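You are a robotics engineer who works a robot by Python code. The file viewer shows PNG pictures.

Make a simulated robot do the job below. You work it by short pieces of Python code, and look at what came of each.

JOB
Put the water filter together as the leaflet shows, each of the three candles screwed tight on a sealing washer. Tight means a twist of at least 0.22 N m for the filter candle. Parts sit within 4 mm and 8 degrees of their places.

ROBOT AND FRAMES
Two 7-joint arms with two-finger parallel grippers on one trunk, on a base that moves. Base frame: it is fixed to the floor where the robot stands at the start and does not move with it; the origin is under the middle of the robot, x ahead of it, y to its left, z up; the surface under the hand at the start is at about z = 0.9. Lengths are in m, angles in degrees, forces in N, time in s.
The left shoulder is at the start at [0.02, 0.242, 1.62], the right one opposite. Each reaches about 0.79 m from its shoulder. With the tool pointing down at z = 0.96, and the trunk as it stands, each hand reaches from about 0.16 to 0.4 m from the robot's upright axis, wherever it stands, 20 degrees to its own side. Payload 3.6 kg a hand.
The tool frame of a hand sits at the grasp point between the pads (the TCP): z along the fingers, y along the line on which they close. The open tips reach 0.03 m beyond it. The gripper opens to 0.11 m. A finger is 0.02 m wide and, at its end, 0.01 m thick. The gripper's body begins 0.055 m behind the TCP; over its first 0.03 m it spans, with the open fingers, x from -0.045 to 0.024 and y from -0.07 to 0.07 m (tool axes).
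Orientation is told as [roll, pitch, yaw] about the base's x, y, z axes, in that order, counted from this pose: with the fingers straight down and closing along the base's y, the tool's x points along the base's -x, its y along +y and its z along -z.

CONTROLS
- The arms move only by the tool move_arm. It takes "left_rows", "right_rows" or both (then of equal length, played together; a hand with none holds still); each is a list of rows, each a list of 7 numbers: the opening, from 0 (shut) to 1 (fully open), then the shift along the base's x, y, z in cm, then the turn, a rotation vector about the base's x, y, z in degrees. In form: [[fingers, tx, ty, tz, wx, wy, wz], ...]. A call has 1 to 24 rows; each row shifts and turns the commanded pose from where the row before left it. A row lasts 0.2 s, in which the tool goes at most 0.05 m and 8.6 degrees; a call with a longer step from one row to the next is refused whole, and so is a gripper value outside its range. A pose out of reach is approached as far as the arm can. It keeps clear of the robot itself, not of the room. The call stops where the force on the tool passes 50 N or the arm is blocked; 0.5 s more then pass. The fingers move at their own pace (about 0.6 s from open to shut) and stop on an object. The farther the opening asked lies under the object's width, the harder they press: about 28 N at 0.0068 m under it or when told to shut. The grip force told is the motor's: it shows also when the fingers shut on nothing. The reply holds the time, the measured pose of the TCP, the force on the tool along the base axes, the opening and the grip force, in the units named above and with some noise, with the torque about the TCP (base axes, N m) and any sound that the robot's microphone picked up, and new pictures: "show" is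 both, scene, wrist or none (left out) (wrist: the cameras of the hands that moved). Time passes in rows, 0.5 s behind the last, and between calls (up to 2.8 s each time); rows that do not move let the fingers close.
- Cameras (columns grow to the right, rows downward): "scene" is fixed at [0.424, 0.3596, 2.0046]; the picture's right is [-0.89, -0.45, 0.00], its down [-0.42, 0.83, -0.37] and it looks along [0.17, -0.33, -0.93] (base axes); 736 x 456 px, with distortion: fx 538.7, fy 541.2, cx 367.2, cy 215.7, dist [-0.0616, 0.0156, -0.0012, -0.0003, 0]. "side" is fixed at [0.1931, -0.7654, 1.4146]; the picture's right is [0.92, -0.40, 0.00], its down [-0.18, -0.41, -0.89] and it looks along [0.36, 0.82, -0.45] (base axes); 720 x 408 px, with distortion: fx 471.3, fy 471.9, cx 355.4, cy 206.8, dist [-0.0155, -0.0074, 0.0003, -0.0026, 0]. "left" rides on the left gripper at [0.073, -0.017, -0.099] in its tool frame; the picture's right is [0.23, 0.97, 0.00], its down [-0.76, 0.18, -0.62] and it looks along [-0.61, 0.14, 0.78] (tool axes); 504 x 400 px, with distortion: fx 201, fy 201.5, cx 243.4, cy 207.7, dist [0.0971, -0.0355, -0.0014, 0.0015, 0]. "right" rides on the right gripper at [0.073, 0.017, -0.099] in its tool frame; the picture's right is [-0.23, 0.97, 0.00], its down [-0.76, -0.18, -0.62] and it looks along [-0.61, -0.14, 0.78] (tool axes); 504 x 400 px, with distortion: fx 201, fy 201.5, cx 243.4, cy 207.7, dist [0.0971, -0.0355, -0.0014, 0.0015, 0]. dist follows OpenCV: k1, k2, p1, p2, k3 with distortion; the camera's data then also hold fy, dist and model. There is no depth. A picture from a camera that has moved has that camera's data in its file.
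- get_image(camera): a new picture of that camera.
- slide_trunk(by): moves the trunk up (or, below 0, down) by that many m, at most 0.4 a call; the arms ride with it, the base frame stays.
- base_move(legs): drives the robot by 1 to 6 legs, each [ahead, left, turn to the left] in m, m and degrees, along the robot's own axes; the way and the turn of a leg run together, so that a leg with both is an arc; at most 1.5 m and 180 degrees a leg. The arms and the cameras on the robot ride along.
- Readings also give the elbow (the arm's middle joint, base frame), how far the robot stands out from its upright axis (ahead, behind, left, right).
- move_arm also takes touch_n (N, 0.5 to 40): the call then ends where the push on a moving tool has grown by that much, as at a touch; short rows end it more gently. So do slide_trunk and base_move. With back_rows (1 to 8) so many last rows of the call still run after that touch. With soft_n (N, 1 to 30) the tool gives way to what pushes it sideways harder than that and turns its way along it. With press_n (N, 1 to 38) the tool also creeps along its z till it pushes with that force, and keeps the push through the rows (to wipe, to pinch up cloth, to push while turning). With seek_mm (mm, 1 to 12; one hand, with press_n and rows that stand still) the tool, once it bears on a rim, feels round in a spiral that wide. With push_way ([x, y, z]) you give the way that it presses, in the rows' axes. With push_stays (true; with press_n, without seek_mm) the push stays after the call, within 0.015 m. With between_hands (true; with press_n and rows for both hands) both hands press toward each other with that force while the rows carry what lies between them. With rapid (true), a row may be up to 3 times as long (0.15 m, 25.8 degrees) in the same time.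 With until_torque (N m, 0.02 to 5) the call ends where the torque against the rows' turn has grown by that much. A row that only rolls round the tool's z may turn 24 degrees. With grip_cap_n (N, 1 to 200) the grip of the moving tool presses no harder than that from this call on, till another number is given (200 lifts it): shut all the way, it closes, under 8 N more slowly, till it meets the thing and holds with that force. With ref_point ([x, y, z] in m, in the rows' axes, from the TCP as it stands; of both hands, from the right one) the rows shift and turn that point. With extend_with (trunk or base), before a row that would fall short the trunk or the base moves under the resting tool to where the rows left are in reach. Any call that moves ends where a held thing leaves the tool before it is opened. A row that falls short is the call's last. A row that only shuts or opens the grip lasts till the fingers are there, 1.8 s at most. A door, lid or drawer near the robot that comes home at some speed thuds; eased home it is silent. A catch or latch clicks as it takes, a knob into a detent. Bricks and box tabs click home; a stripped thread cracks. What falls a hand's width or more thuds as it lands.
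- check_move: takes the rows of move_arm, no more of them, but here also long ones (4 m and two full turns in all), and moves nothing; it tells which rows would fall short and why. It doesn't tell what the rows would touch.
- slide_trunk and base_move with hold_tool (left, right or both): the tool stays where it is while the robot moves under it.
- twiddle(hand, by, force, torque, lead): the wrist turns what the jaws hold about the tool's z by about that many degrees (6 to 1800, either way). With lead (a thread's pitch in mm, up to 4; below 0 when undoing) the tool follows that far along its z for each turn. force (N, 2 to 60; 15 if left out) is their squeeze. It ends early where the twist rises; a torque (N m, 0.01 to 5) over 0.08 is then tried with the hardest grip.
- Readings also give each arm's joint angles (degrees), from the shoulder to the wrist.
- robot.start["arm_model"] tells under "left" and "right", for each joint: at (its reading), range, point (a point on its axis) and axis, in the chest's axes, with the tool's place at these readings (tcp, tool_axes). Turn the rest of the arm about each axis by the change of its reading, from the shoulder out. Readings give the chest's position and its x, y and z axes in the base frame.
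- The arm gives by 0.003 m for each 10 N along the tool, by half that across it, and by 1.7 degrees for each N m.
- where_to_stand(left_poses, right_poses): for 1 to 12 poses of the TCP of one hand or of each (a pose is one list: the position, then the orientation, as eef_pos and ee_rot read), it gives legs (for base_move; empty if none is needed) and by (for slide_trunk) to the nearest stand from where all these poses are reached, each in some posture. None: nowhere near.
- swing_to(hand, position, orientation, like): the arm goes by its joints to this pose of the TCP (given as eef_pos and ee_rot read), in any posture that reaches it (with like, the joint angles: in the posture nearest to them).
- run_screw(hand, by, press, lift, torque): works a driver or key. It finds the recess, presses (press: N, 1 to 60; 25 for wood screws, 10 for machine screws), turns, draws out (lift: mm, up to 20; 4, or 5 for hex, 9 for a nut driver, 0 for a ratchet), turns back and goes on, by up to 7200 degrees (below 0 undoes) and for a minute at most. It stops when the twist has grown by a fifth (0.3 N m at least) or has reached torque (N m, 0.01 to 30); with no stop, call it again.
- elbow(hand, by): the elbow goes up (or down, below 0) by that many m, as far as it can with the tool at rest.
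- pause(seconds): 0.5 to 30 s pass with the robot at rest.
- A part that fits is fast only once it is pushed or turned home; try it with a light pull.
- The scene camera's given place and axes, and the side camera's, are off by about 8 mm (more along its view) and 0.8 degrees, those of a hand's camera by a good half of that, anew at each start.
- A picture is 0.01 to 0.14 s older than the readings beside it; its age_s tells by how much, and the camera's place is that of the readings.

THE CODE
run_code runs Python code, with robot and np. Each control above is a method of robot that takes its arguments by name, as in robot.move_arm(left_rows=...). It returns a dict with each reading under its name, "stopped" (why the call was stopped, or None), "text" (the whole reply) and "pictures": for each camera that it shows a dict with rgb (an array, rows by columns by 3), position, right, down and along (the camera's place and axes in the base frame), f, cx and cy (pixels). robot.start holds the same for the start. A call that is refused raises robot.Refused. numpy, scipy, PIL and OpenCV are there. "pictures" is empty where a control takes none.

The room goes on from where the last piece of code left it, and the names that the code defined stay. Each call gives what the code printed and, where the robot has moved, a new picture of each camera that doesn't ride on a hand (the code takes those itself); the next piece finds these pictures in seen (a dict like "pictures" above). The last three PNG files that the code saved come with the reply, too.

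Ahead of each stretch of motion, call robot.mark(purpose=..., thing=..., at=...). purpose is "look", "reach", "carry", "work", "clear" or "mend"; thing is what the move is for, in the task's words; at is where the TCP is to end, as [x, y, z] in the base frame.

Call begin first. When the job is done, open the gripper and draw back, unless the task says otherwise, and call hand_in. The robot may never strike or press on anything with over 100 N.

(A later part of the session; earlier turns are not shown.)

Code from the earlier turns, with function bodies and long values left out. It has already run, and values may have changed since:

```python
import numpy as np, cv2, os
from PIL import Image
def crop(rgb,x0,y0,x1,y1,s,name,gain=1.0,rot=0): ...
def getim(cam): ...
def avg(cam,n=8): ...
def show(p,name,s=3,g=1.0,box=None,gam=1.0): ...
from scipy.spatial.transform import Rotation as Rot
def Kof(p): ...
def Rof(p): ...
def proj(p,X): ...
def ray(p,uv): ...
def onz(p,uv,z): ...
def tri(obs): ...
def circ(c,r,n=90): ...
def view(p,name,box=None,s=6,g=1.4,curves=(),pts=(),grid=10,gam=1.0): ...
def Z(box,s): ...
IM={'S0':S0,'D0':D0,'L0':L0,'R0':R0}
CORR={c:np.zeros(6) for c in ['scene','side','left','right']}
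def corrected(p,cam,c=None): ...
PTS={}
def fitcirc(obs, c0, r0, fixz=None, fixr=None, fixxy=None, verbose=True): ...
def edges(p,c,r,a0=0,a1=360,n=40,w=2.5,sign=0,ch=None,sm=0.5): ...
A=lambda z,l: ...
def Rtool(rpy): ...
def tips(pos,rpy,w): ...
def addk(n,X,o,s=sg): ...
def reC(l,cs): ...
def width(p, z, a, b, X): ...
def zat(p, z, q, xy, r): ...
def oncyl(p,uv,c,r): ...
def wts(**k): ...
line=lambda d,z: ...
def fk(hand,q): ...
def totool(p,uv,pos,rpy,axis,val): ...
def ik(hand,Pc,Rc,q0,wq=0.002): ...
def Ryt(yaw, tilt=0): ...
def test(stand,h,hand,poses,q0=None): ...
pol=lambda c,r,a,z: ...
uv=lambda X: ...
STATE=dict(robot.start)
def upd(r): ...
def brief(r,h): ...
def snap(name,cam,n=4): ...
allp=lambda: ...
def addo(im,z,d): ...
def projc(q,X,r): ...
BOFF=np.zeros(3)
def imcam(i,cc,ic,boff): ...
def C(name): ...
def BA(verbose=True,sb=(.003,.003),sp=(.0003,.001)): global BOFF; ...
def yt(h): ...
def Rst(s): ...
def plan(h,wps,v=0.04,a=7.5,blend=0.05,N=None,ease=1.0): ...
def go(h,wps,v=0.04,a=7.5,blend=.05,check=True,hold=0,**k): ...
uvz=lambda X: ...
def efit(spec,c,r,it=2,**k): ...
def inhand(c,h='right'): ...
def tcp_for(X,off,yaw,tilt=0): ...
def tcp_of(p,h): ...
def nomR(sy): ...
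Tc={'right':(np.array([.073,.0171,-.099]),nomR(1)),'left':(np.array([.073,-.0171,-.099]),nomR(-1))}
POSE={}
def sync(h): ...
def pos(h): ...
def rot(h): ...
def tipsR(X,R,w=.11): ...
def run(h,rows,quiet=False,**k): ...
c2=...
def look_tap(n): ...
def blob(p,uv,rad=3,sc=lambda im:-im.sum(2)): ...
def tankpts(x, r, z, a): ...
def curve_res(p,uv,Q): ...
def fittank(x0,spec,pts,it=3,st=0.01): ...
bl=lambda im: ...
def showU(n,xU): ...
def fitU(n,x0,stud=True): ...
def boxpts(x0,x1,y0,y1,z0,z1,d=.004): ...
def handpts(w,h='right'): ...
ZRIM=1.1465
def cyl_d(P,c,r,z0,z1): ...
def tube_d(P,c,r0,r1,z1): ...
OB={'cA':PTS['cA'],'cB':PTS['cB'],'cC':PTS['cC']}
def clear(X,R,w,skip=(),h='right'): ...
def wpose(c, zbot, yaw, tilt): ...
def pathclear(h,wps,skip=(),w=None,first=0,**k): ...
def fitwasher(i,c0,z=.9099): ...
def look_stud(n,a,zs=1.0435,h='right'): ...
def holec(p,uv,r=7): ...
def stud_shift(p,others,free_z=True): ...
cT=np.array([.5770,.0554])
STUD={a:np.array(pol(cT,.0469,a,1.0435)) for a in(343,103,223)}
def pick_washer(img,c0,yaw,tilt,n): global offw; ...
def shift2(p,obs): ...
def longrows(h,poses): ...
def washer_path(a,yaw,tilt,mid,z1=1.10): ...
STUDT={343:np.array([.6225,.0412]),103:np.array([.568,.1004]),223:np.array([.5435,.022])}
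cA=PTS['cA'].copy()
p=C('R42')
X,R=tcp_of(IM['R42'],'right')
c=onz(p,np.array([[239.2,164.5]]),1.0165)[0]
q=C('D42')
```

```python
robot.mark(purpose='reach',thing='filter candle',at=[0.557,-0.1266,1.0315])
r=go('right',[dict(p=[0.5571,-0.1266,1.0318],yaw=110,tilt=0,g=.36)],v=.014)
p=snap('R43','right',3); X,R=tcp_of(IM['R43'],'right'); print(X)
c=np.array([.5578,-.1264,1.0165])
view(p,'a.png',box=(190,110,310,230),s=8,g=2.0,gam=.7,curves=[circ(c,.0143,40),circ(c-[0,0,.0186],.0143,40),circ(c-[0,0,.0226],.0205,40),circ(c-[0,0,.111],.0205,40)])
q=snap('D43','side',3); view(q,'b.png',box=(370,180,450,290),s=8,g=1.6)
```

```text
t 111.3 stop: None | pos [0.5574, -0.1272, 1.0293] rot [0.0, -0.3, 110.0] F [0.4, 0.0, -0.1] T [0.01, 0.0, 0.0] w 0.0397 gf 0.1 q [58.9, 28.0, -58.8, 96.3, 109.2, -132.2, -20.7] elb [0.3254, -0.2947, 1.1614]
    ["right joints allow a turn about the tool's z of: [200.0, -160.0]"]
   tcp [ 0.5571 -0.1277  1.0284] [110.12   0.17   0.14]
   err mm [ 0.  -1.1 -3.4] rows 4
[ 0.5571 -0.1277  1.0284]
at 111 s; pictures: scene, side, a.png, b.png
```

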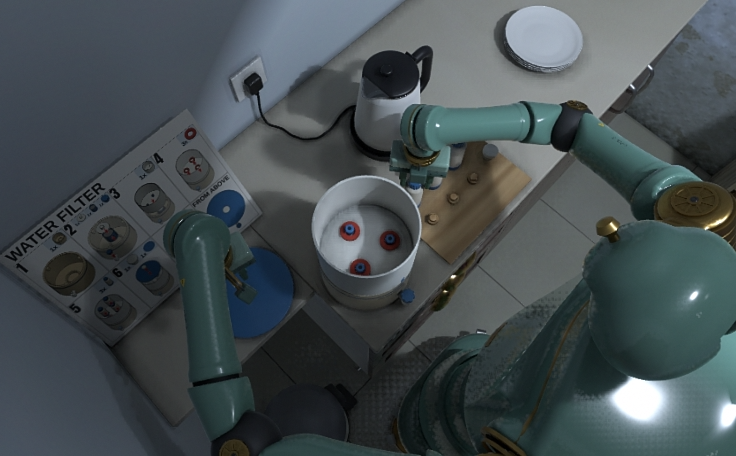

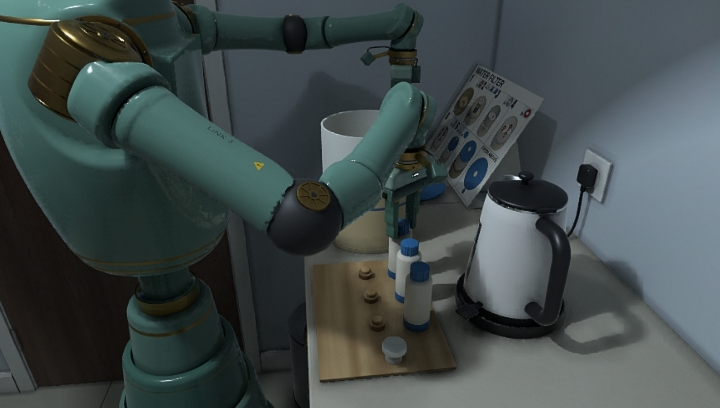

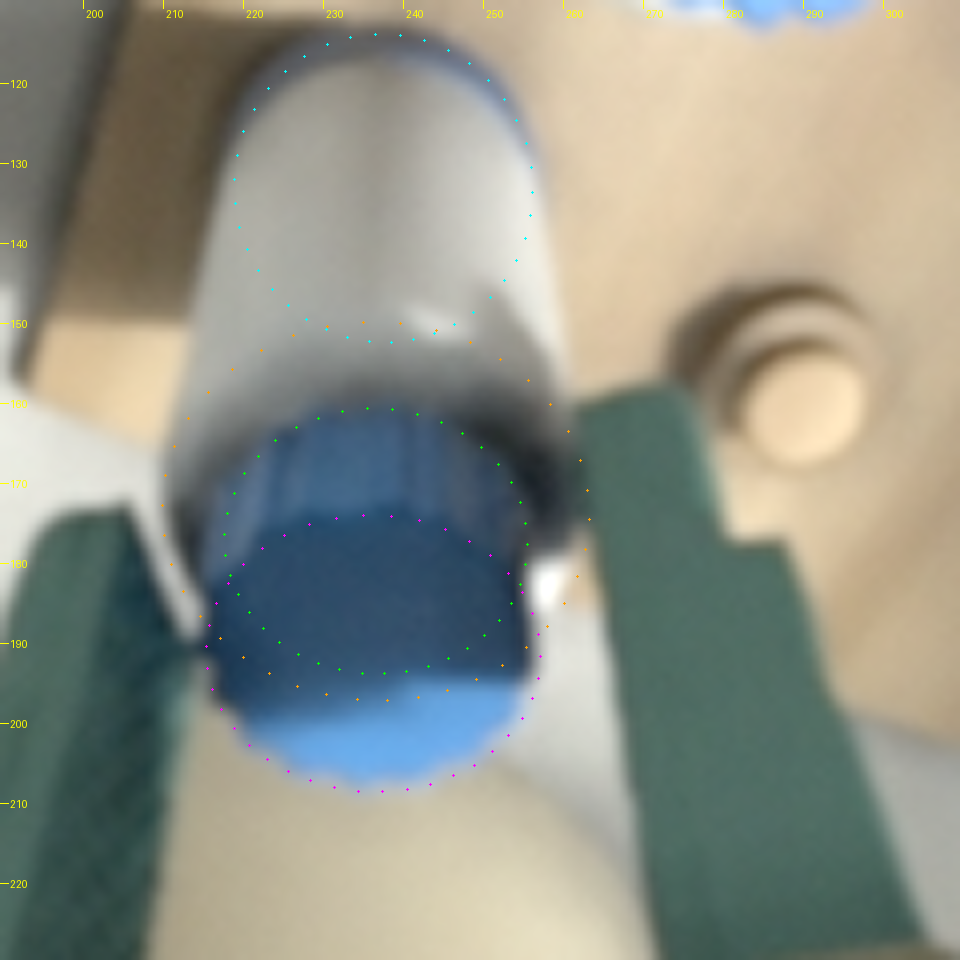

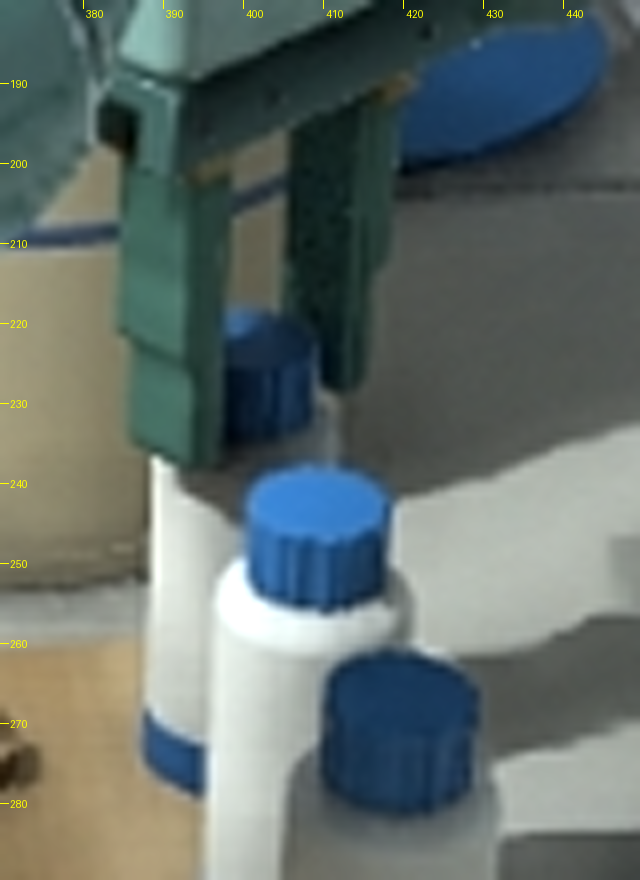

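```python
r=run('right',[[.33,0,0,.22,0,0,0],[0,0,0,0,0,0,0]],grip_cap_n=24)
p=snap('R44','right',3); X,R=tcp_of(IM['R44'],'right'); print(X)
view(p,'a.png',box=(190,100,310,220),s=8,g=2.0,gam=.7,curves=[circ(c,.0143,40),circ(c-[0,0,.0186],.0143,40),circ(c-[0,0,.0226],.0205,40),circ(c-[0,0,.111],.0205,40)])
q=snap('D44','side',3); view(q,'b.png',box=(370,180,450,290),s=8,g=1.6)
```

```text
t 112.9 stop: None | pos [0.557, -0.1289, 1.032] rot [0.0, -0.3, 110.0] F [-1.0, -0.2, 0.2] T [-0.01, 0.03, 0.01] w 0.0291 gf 22.0 q [59.4, 28.2, -59.0, 96.4, 109.9, -132.3, -20.4] elb [0.3273, -0.2959, 1.1641]
    ["right joints allow a turn about the tool's z of: [200.0, -160.0]"]
   tcp [ 0.5572 -0.1285  1.0322] [110.13   0.32   0.09]
[ 0.5572 -0.1285  1.0322]
at 113 s; pictures: scene, side, a.png, b.png
```

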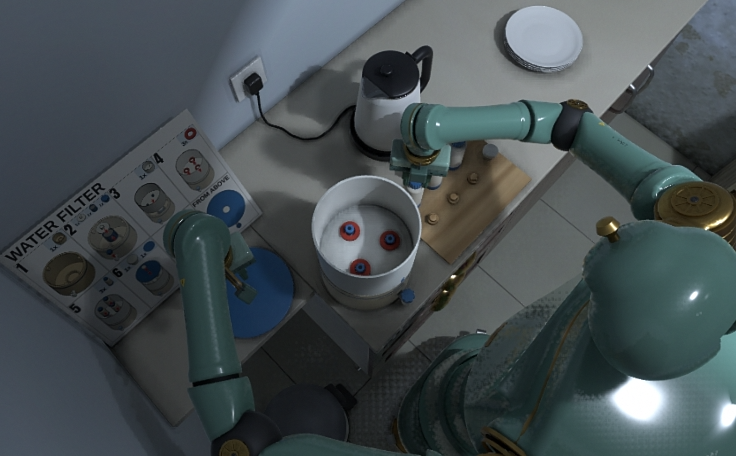

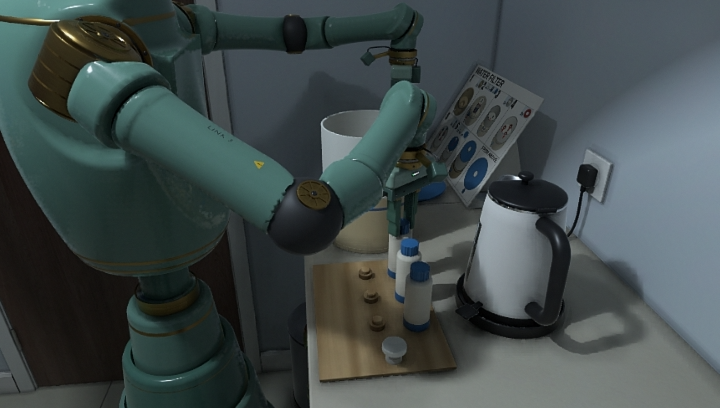

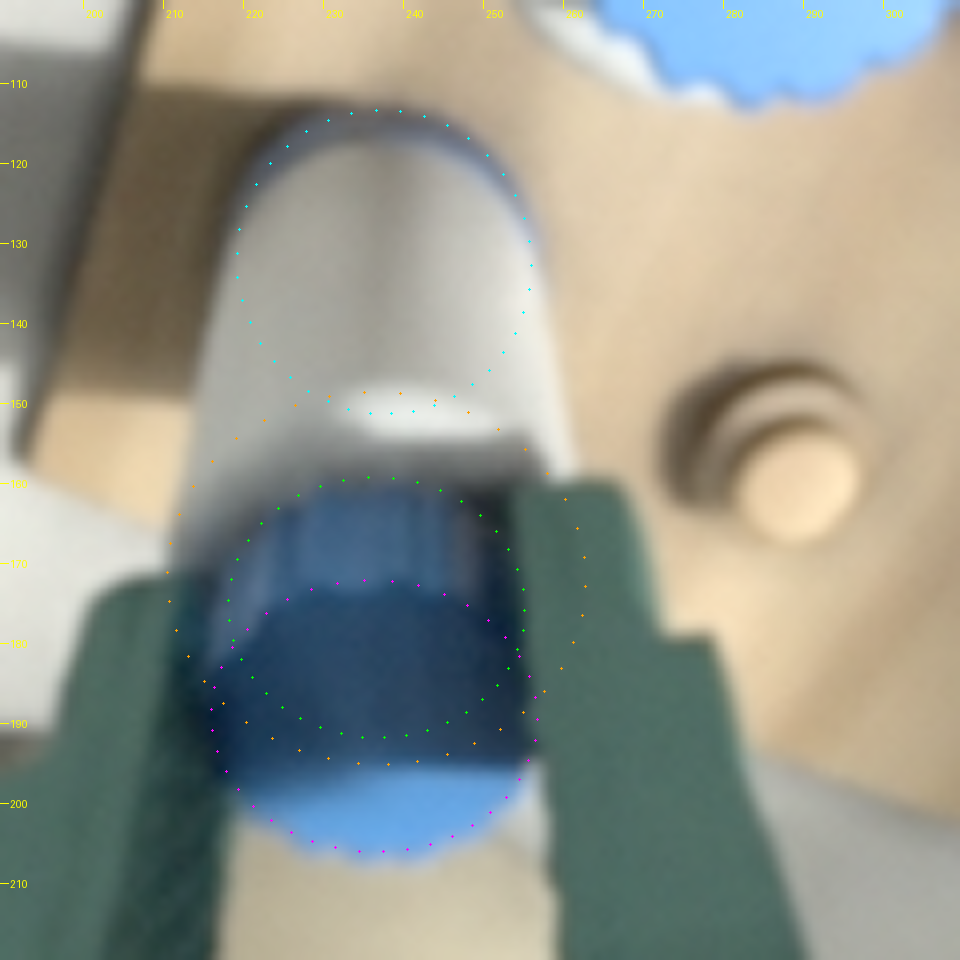

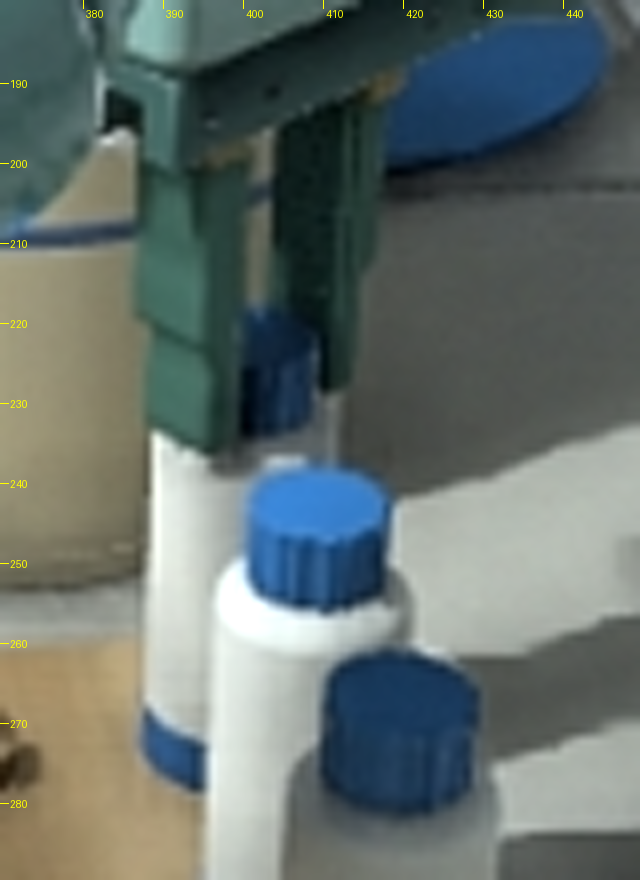

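```python
offA=inhand([.5578,-.1261,1.0165]); print(offA, inhand([.5578,-.1261,.9055]))
def heldclear(h,wps,off,L=.111,skip=(),**k):
    rows,Q=plan(h,wps,**k)
    Qd=np.array([np.interp(np.arange(0,len(Q)-.99,.2),np.arange(len(Q)),Q[:,j]) for j in range(7)]).T
    a=np.radians(np.arange(0,360,15)); P=np.array([[off[0]+.0205*np.cos(t),off[1]+.0205*np.sin(t),off[2]+z] for t in a for z in np.linspace(.02,L,10)])
    out=[]
    for i,s in enumerate(Qd):
        W=P@Rst(s).T+s[:3]
        out.append((round(tube_d(W,cT,.0922,.097,ZRIM).min()*1000,1),'tank',round(i*.2,1)))
        for kk,c in OB.items():
            if kk not in skip: out.append((round(cyl_d(W,c,.0205,c[2]-.111,c[2]).min()*1000,1),kk,round(i*.2,1)))
    print('held clear',sorted(out)[:3]); 
T343=np.r_[STUDT[343],0]
X1=tcp_for([*STUDT[343],1.20-.0157],offA,240); print(X1)
wA=[dict(p=[.5572,-.1285,1.09],b=.03),dict(p=[.563,-.112,1.315],yaw=175,b=.07),dict(p=[X1[0]-.006,X1[1]-.008,1.315],yaw=228,b=.04),dict(p=[X1[0],X1[1],1.25],yaw=240,b=.02),dict(p=[X1[0],X1[1],1.20],yaw=240)]
pathclear('right',wA,skip=('cA',),w=.029,v=.042,a=8); heldclear('right',wA,offA,skip=('cA',),v=.042,a=8)
rows,Q=plan('right',wA,v=.042,a=8); print(np.round(Q[:,:4],3))
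print(robot.check_move(right_rows=rows)['text'])
lr=longrows('right',[(Q[i,:3],Rst(Q[i])) for i in (4,8,12,len(Q)-1)]+[([X1[0],X1[1],1.165],Ryt(y)) for y in (240,270,180,90,0,-60,-100)])
print(robot.check_move(right_rows=lr)['text'])
```

```text
[-0.002  -0.0014  0.0157] [-0.0013 -0.0016  0.1267]
[0.6247 0.0422 1.2   ]
rows 20 min clear [(33.6, 'cam', 'kettle', 0.0), (33.9, 'fing', 'tank', 18.7), (38.8, 'cam', 'kettle', 0.3)]
held clear [(np.float64(24.1), 'tank', 18.0), (np.float64(24.1), 'tank', 18.2), (np.float64(24.1), 'tank', 18.4)]
[[  0.557  -0.129   1.053 110.131]
 [  0.557  -0.128   1.094 112.42 ]
 [  0.558  -0.126   1.125 120.188]
 [  0.559  -0.124   1.152 128.042]
 [  0.56   -0.122   1.179 135.896]
 [  0.56   -0.12    1.207 143.75 ]
 [  0.561  -0.118   1.234 151.605]
 [  0.562  -0.116   1.261 159.459]
 [  0.563  -0.112   1.286 167.313]
 [  0.566  -0.103   1.304 175.167]
 [  0.572  -0.089   1.313 183.021]
 [  0.58   -0.068   1.315 190.876]
 [  0.588  -0.047   1.315 198.73 ]
 [  0.596  -0.025   1.315 206.584]
 [  0.604  -0.003   1.315 214.438]
 [  0.613   0.018   1.314 222.292]
 [  0.619   0.034   1.299 230.146]
 [  0.624   0.041   1.262 237.675]
 [  0.625   0.042   1.221 240.   ]
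 [  0.625   0.042   1.2   240.   ]]
every row is in reach
every row is in reach
at 113 s; pictures: scene, side
```

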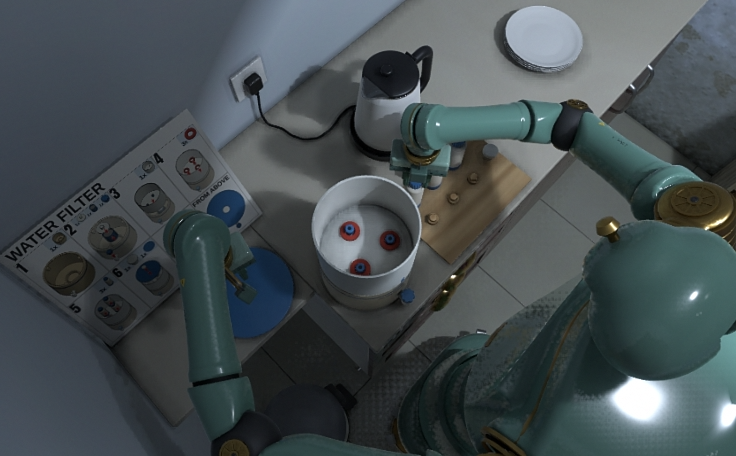

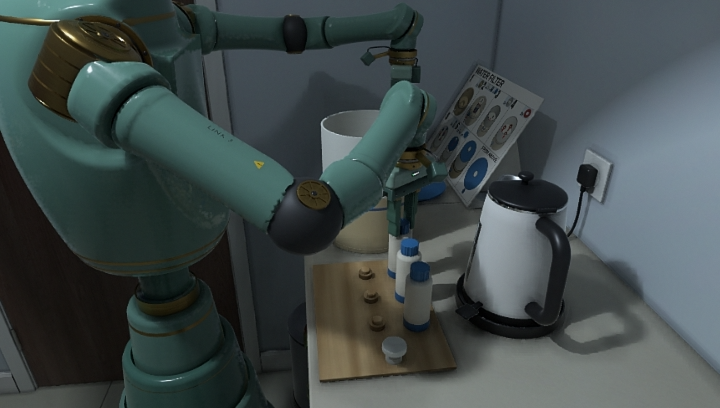

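```python
offA=np.array([-.0018,-.0004,.0157])
X1=tcp_for([*STUDT[343],1.20-.0157],offA,252); print(X1)
wA=[dict(p=[.5572,-.1285,1.09],b=.03),dict(p=[.563,-.112,1.315],yaw=180,b=.07),dict(p=[X1[0]-.006,X1[1]-.008,1.315],yaw=236,b=.04),dict(p=[X1[0],X1[1],1.25],yaw=252,b=.02),dict(p=[X1[0],X1[1],1.195],yaw=252)]
heldclear('right',wA,offA,skip=('cA',),v=.042,a=8)
robot.mark(purpose='carry',thing='filter candle',at=[float(X1[0]),float(X1[1]),1.17])
r=go('right',wA,v=.042,a=8)
OB.pop('cA')
p=snap('R45','right',4); X,R=tcp_of(IM['R45'],'right'); print(X)
cc=X+R@np.array([-.002,-.0014,.0157]); cb=X+R@np.array([-.0013,-.0016,.1267])
view(p,'a.png',box=(120,50,340,230),s=5,g=1.6,gam=.8,curves=[circ(cc,.0143,40),circ(cb,.0205,40)]+[circ(STUD[k],.009,24) for k in STUD])
```

```text
[0.6234 0.0428 1.2   ]
held clear [(np.float64(24.0), 'tank', 20.0), (np.float64(24.0), 'tank', 20.2), (np.float64(24.0), 'tank', 20.4)]
t 117.7 stop: None | pos [0.6225, 0.0427, 1.1926] rot [-0.3, -0.1, -108.5] F [0.3, 0.0, -0.3] T [-0.01, 0.0, 0.01] w 0.0291 gf 21.3 q [91.0, -0.9, -70.6, 69.1, 132.5, -137.0, -146.8] elb [0.4322, -0.1598, 1.3046]
    ["right joints allow a turn about the tool's z of: [360.0, -40.0]"]
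   tcp [0.6224 0.0433 1.1932] [-108.39    0.2    -0.38]
   err mm [-1.   0.5 -1.8] rows 22
[0.6224 0.0433 1.1932]
at 118 s; pictures: scene, side, a.png
```

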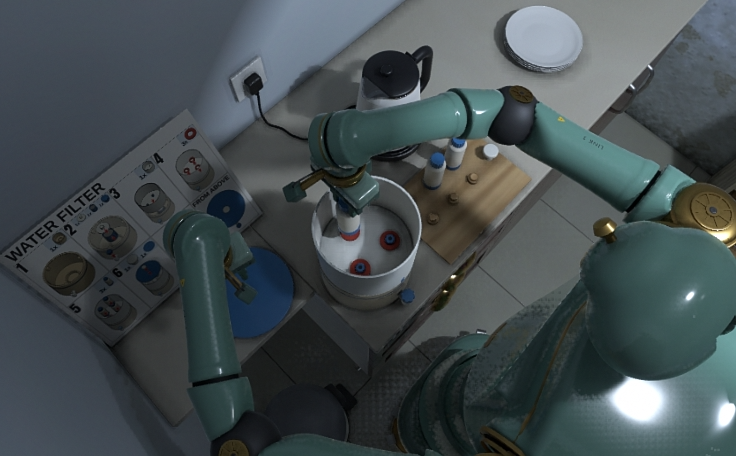

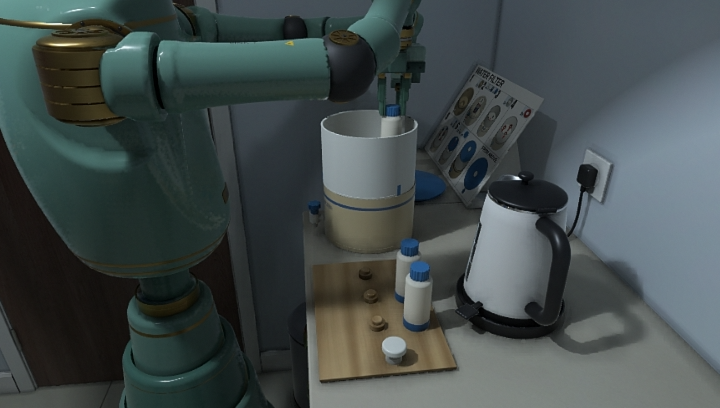

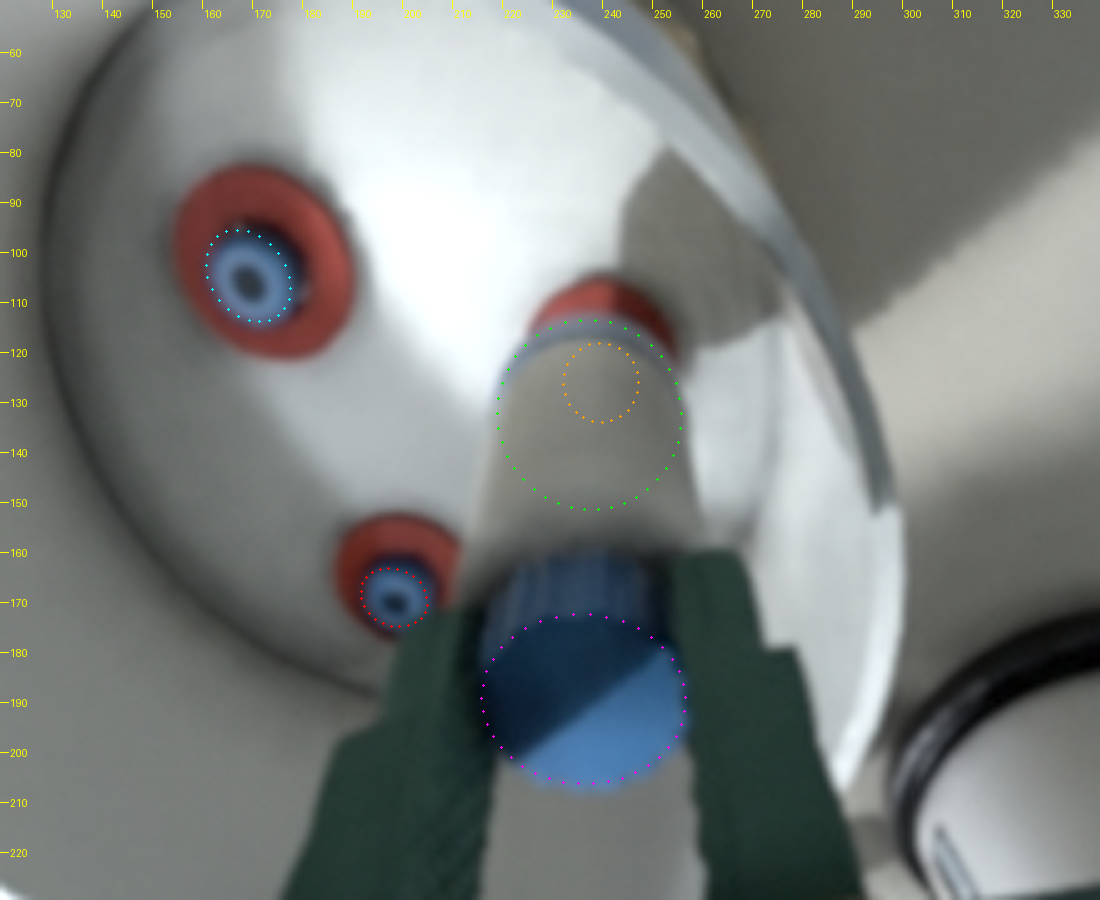

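```python
h1=holec(p,(169,106),3); h2=holec(p,(198.5,170),2); print(h1,h2)
d=shift2(p,[(103,h1),(223,h2)])
S=STUD[343]+d; print('stud',S,'foot',cb,'diff mm',(S-cb)*1000, 'tool',R.T@(S-cb)*1000)
view(p,'a.png',box=(205,95,270,150),s=14,g=1.8,gam=.8,curves=[circ(cb,.0205,40),circ(S,.009,24),circ(S-[0,0,.011],.018,40)])
q=snap('S45','scene',4)
view(q,'b.png',box=(320,180,410,285),s=10,g=1.4,curves=[circ(cb,.0205,40),circ(S,.009,24),circ(S-[0,0,.011],.018,40),circ(STUD[223]+d,.009,24),circ(STUD[103]+d,.009,24)])
```

```text
[169.335  106.2471] [194.5535 174.4425]
shift [-2.343  -0.8139  4.2335] res [-4.   3.5  5.  -4.8  2.1]
stud [0.6195 0.0409 1.0477] foot [0.6196 0.0424 1.0665] diff mm [ -0.0536  -1.557  -18.75  ] tool [-1.4301  0.5636 18.7517]
at 118 s; pictures: a.png, b.png
```

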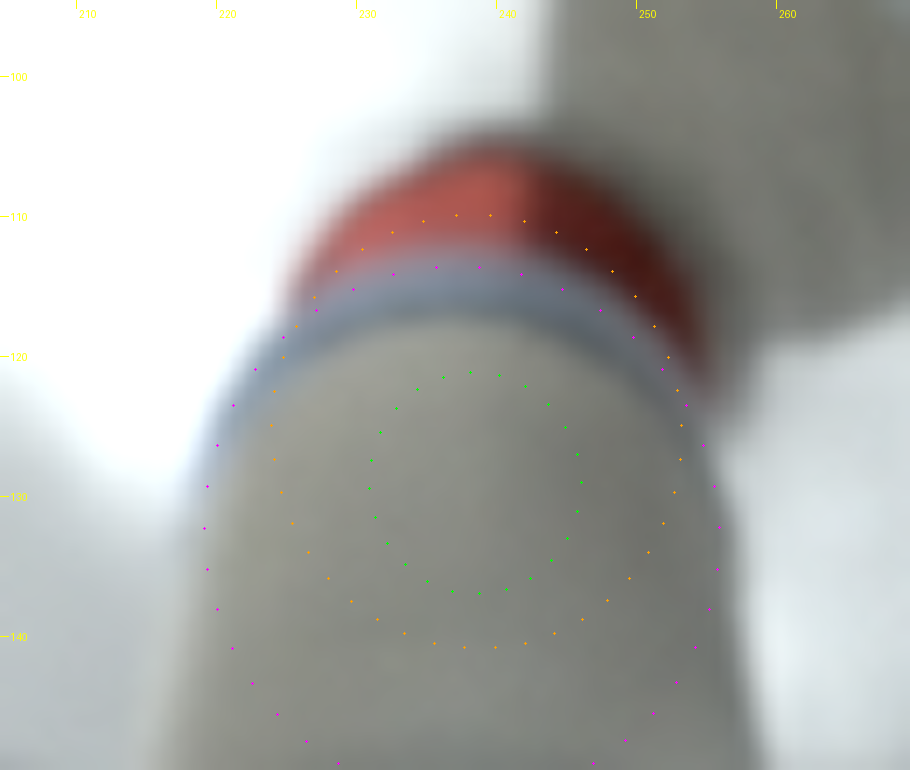

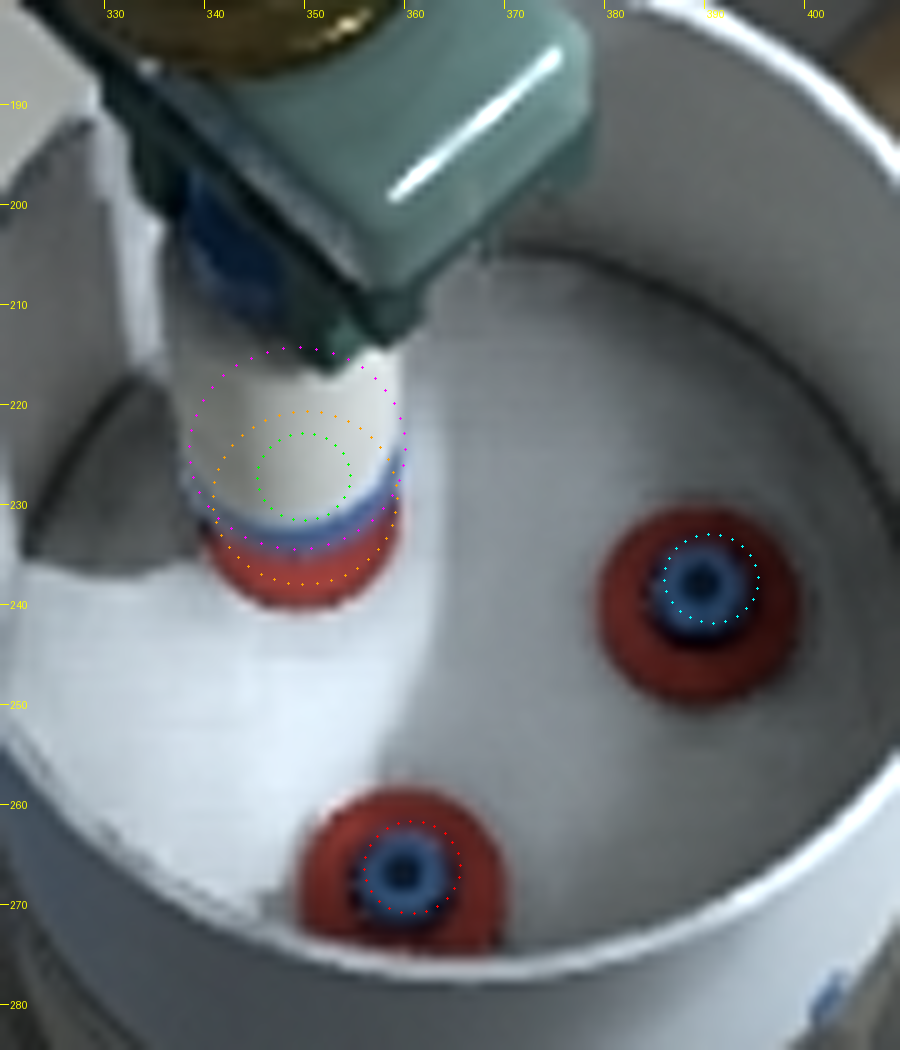

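```python
h2=np.array([198.6,170.1])
d=shift2(p,[(103,h1),(223,h2)])
S=STUD[343]+d; print('stud',S,'foot',cb,'diff mm',(S-cb)*1000, 'tool',R.T@(S-cb)*1000)
view(p,'a.png',box=(145,75,270,185),s=8,g=1.8,gam=.8,curves=[circ(cb,.0205,40),circ(S,.009,24),circ(S-[0,0,.011],.0195,40),circ(STUD[103]+d-[0,0,.011],.0195,40),circ(STUD[223]+d-[0,0,.011],.0195,40)],pts=[h1,h2])
```

```text
shift [-0.6824 -0.8671  0.2804] res [ 0.2  0.  -0.3 -0.1  0.1]
stud [0.6212 0.0408 1.0438] foot [0.6196 0.0424 1.0665] diff mm [  1.607   -1.6102 -22.7031] tool [-0.943   2.182  22.6927]
at 118 s; pictures: a.png
```

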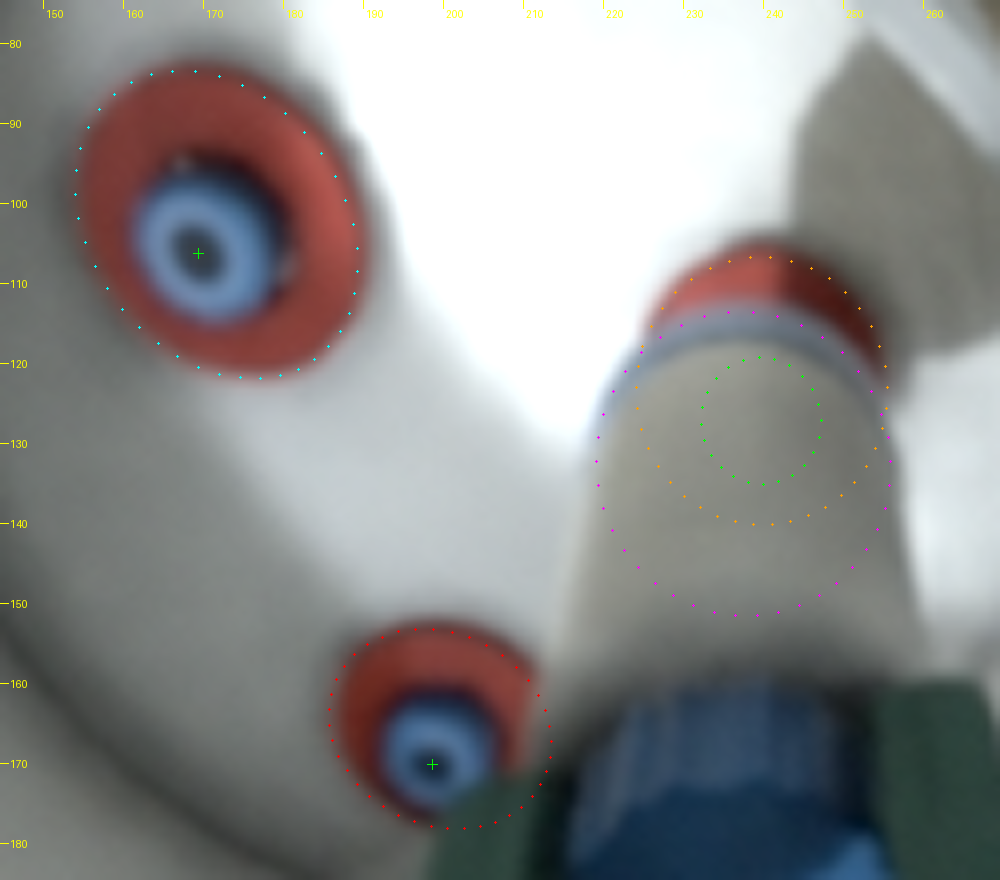

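```python
foot=np.array([-.0013,-.0016,.1267])
def lower(S,foot,yaw,n1=3,dz1=-.5,n2=6,dz2=-.35,k=.9,touch=3):
    X,R=POSE['right']; Rn=Ryt(yaw,0); Xn=S-Rn@foot
    dxy=(Xn-X)[:2]*100*k; w=np.degrees(Rot.from_matrix(Rn@R.T).as_rotvec())*k
    rows=[[0,dxy[0]/n1,dxy[1]/n1,dz1,*(w/n1)]]*n1+[[0,0,0,dz2,0,0,0]]*n2
    print(np.round(rows[0],2))
    return run('right',rows,touch_n=touch)
POSE['right']=(X,R)
r=lower(S,foot,252)
p=snap('R46','right',4); X,R=tcp_of(IM['R46'],'right'); cb=X+R@foot; print(X,cb)
view(p,'a.png',box=(135,75,280,215),s=7,g=1.8,gam=.8,curves=[circ(cb,.0205,40),circ(X+R@np.array([-.002,-.0014,.0157]),.0143,40)]+[circ(STUD[k]+d,.009,24) for k in STUD])
```

```text
[ 0.    0.02 -0.05 -0.5   0.02 -0.13  0.12]
t 120.0 stop: stopped in row 9 (right hand): the force on the tool changed by as much as was asked; the commanded pose now lies on the row's line, as far along as the tool got | pos [0.6225, 0.042, 1.1666] rot [-0.1, 0.3, -107.9] F [-0.1, -0.9, -1.5] T [-0.01, 0.01, 0.0] w 0.0291 gf 22.1 q [86.9, -0.3, -69.8, 70.7, 127.1, -135.1, -148.9] elb [0.4338, -0.1633, 1.2784]
    ["right joints allow a turn about the tool's z of: [360.0, -40.0]", "stopped in row 9 (right hand): the force on the tool changed by as much as was asked; the commanded pose now lies on the row's line, as far along as the tool got"]
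   tcp [0.6241 0.0418 1.1655] [-107.91   -0.31   -0.02]
[0.6241 0.0418 1.1655] [0.6224 0.0417 1.0388]
at 120 s; pictures: scene, side, a.png
```

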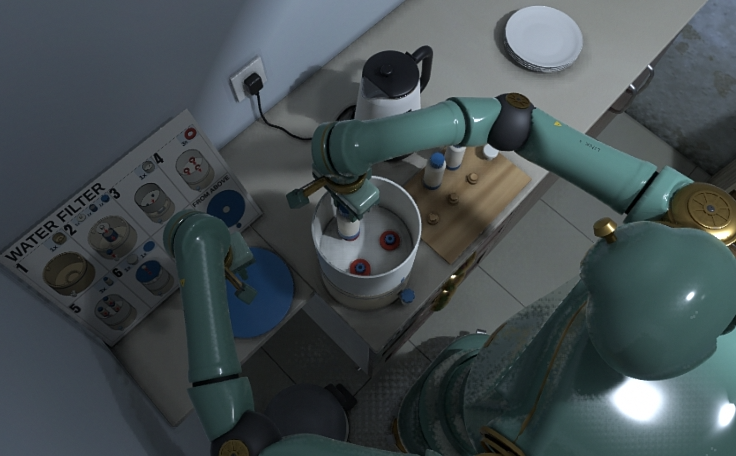

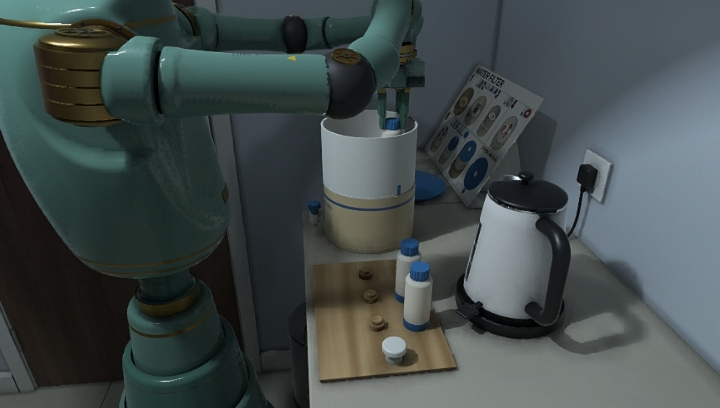

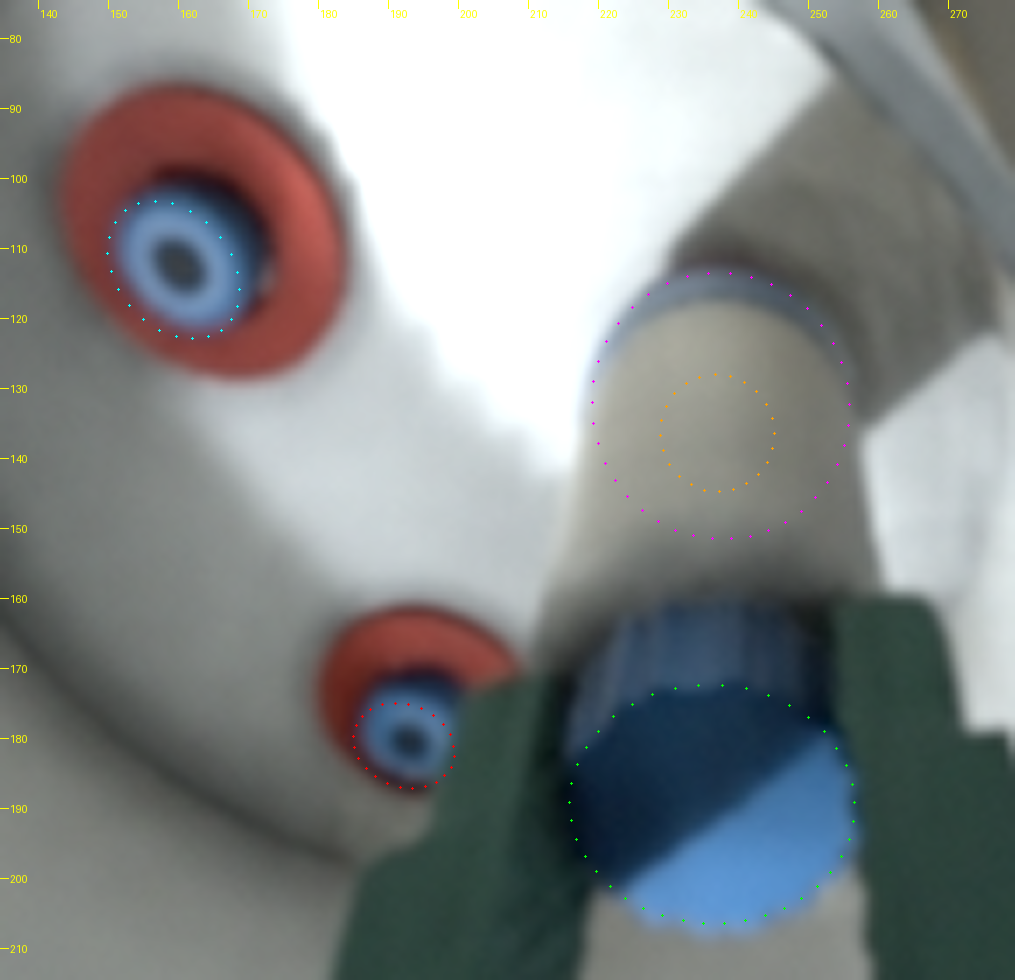

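```python
h1=holec(p,(160,112.5),3); h2=np.array([193.0,180.5]); d=shift2(p,[(103,h1),(223,h2)])
S=STUD[343]+d; print('stud',S,'foot',cb,'diff mm',(S-cb)*1000, 'tool',R.T@(S-cb)*1000)
q=snap('S46','scene',4); D46=snap('D46','side',4)
view(q,'b.png',box=(305,170,430,315),s=7,g=1.4,curves=[circ(cb,.0205,40)])
print(robot.get_image(camera='right').keys())
```

```text
shift [ 0.4961 -0.5269  0.0391] res [ 0.2 -0.1 -0.2  0.1  0. ]
stud [0.6223 0.0412 1.0435] foot [0.6224 0.0417 1.0388] diff mm [-0.0213 -0.5742  4.7321] tool [-0.5274  0.155  -4.735 ]
dict_keys(['stopped', 'text', 'taken', 'pictures'])
at 120 s; pictures: b.png
```

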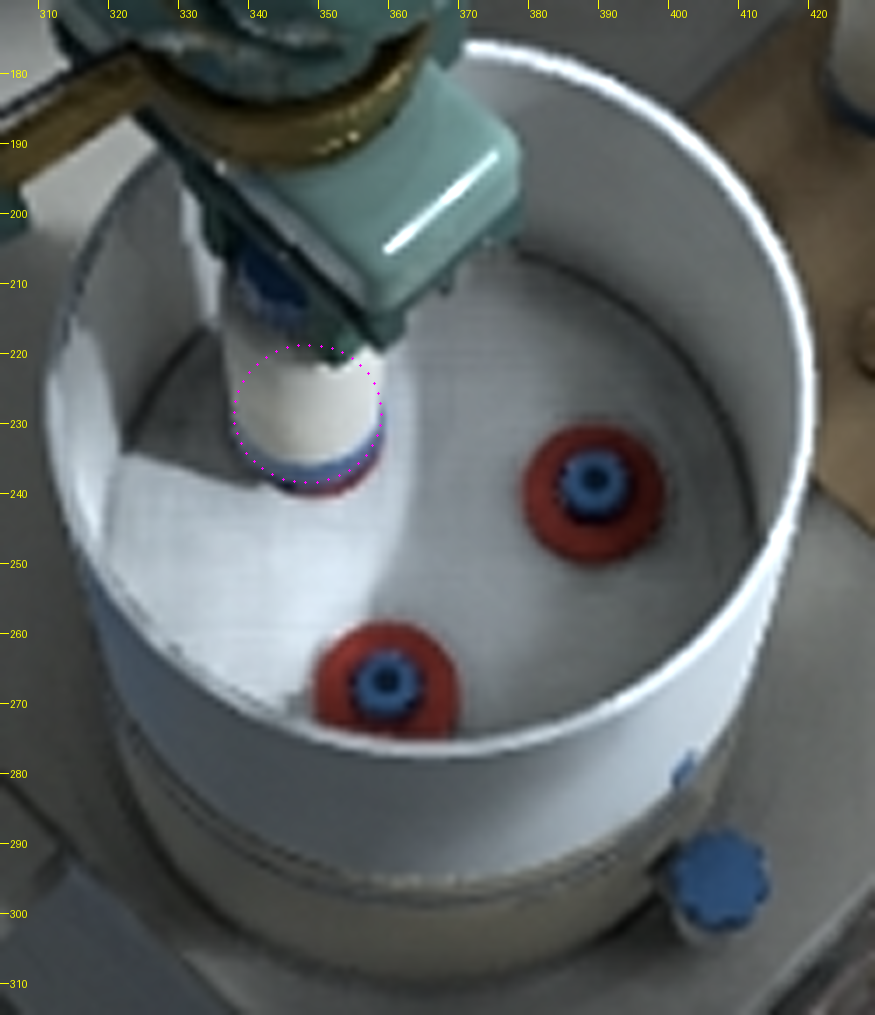

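```python
def stroke(tot,step=22,g=0,ease=True):
    a=[]
    if ease: a=[step*.4,step*.75]
    rest=tot-2*sum(a); n=int(np.ceil(rest/step)); a=a+[rest/n]*n+a[::-1]
    return [[g,0,0,0,0,0,-x] for x in a]
rows=stroke(338); print(len(rows), robot.check_move(right_rows=rows)['text'])
robot.mark(purpose='work',thing='filter candle',at=[0.6235,0.0415,1.160])
ref=(rot('right')@np.array([-.0014,-.0003,0])).tolist()
try:
    r=run('right',rows,press_n=4,until_torque=0.12,grip_cap_n=14,ref_point=ref)
except robot.Refused as e:
    print('refused',e)
print(STATE['text'])
```

```text
18 every row is in reach
t 124.0 stop: None | pos [0.6235, 0.0424, 1.1594] rot [0.1, 0.2, -86.2] F [0.1, -1.8, 4.5] T [-0.1, -0.03, 0.01] w 0.0295 gf 14.3 q [126.9, -9.5, -134.9, 71.2, 164.8, -74.7, 144.8] elb [0.3968, -0.1105, 1.4557]
    ["right joints allow a turn about the tool's z of: [20.0, -360.0]"]
   tcp [0.6218 0.0422 1.1596] [-86.19  -0.15   0.31]
time_s: 124.0
left_eef_pos: [0.7516, 0.2421, 1.1185]
left_ee_rot: [0.1, 0.2, -30.0]
left_ft_force: [-0.5, -0.6, 0.5]
left_wrist_torque: [0.01, 0.0, -0.01]
left_width: 0.0358
left_grip_force: 0.0
left_joint angles: [84.0, 36.6, -72.9, 74.3, 121.8, -122.7, 63.4]
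left_elbow: [0.5509, 0.4464, 1.2686]
right_eef_pos: [0.6235, 0.0424, 1.1594]
right_ee_rot: [0.1, 0.2, -86.2]
right_ft_force: [0.1, -1.8, 4.5]
right_wrist_torque: [-0.1, -0.03, 0.01]
right_width: 0.0295
right_grip_force: 14.3
right_joint angles: [126.9, -9.5, -134.9, 71.2, 164.8, -74.7, 144.8]
right_elbow: [0.3968, -0.1105, 1.4557]
right joints allow a turn about the tool's z of: [20.0, -360.0]
trunk travel left (down, up): [-0.421, 0.342]
robot x, y, heading: [0.1462, 0.1352, -15.1]
stands out: [0.607, 0.3, 0.479, 0.303]
chest position: [0.1681, 0.1283, 1.3075]
chest axes: [[0.9631, -0.2619, -0.0614], [0.2624, 0.965, 0.0001], [0.0592, -0.0162, 0.9981]]
at 124 s; pictures: scene, side
```

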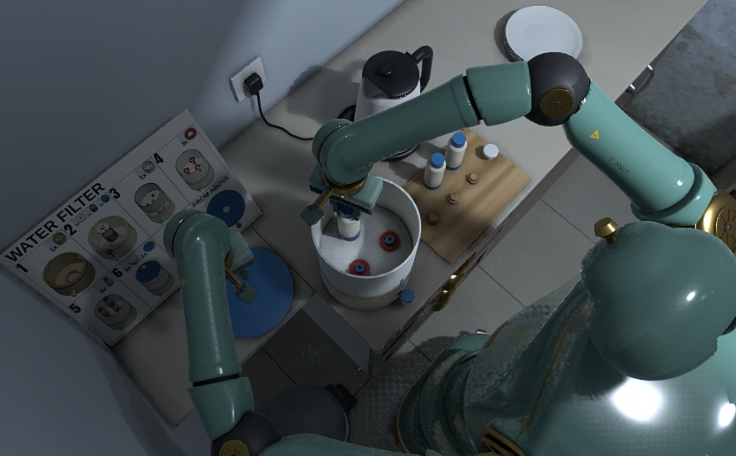

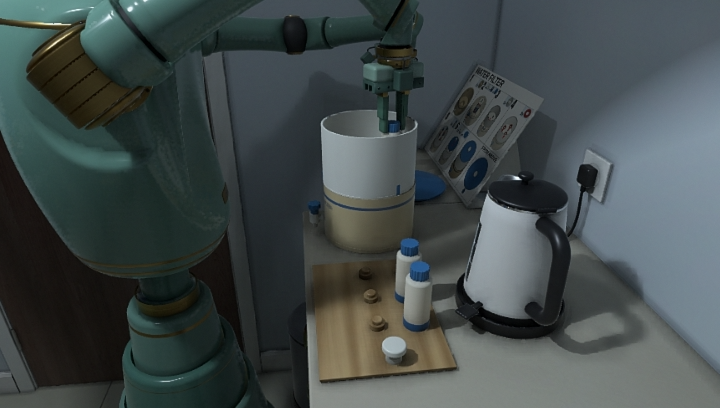

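```python
p=snap('R47','right',4); X,R=tcp_of(IM['R47'],'right'); cb=X+R@foot; print(X,cb)
view(p,'a.png',box=(135,75,280,215),s=7,g=1.8,gam=.8,curves=[circ(cb,.0205,40),circ(X+R@np.array([-.002,-.0014,.0157]),.0143,40)]+[circ(STUD[k]+d,.009,24) for k in STUD])
q=snap('S47','scene',4); D47=snap('D47','side',4)
def pair(a,b,box,s,g,name):
    ims=[]
    for n in (a,b):
        view(C(n),'/tmp/t.png',box=box,s=s,g=g); ims.append(np.array(Image.open('/tmp/t.png')))
    Image.fromarray(np.hstack(ims)).save(name)
pair('S46','S47',(325,200,375,250),12,1.4,'b.png')
pair('D46','D47',(365,100,425,150),10,1.6,'c.png')
```

```text
[0.6218 0.0422 1.1596] [0.6209 0.0412 1.0329]
at 124 s; pictures: b.png, t.png, c.png
```

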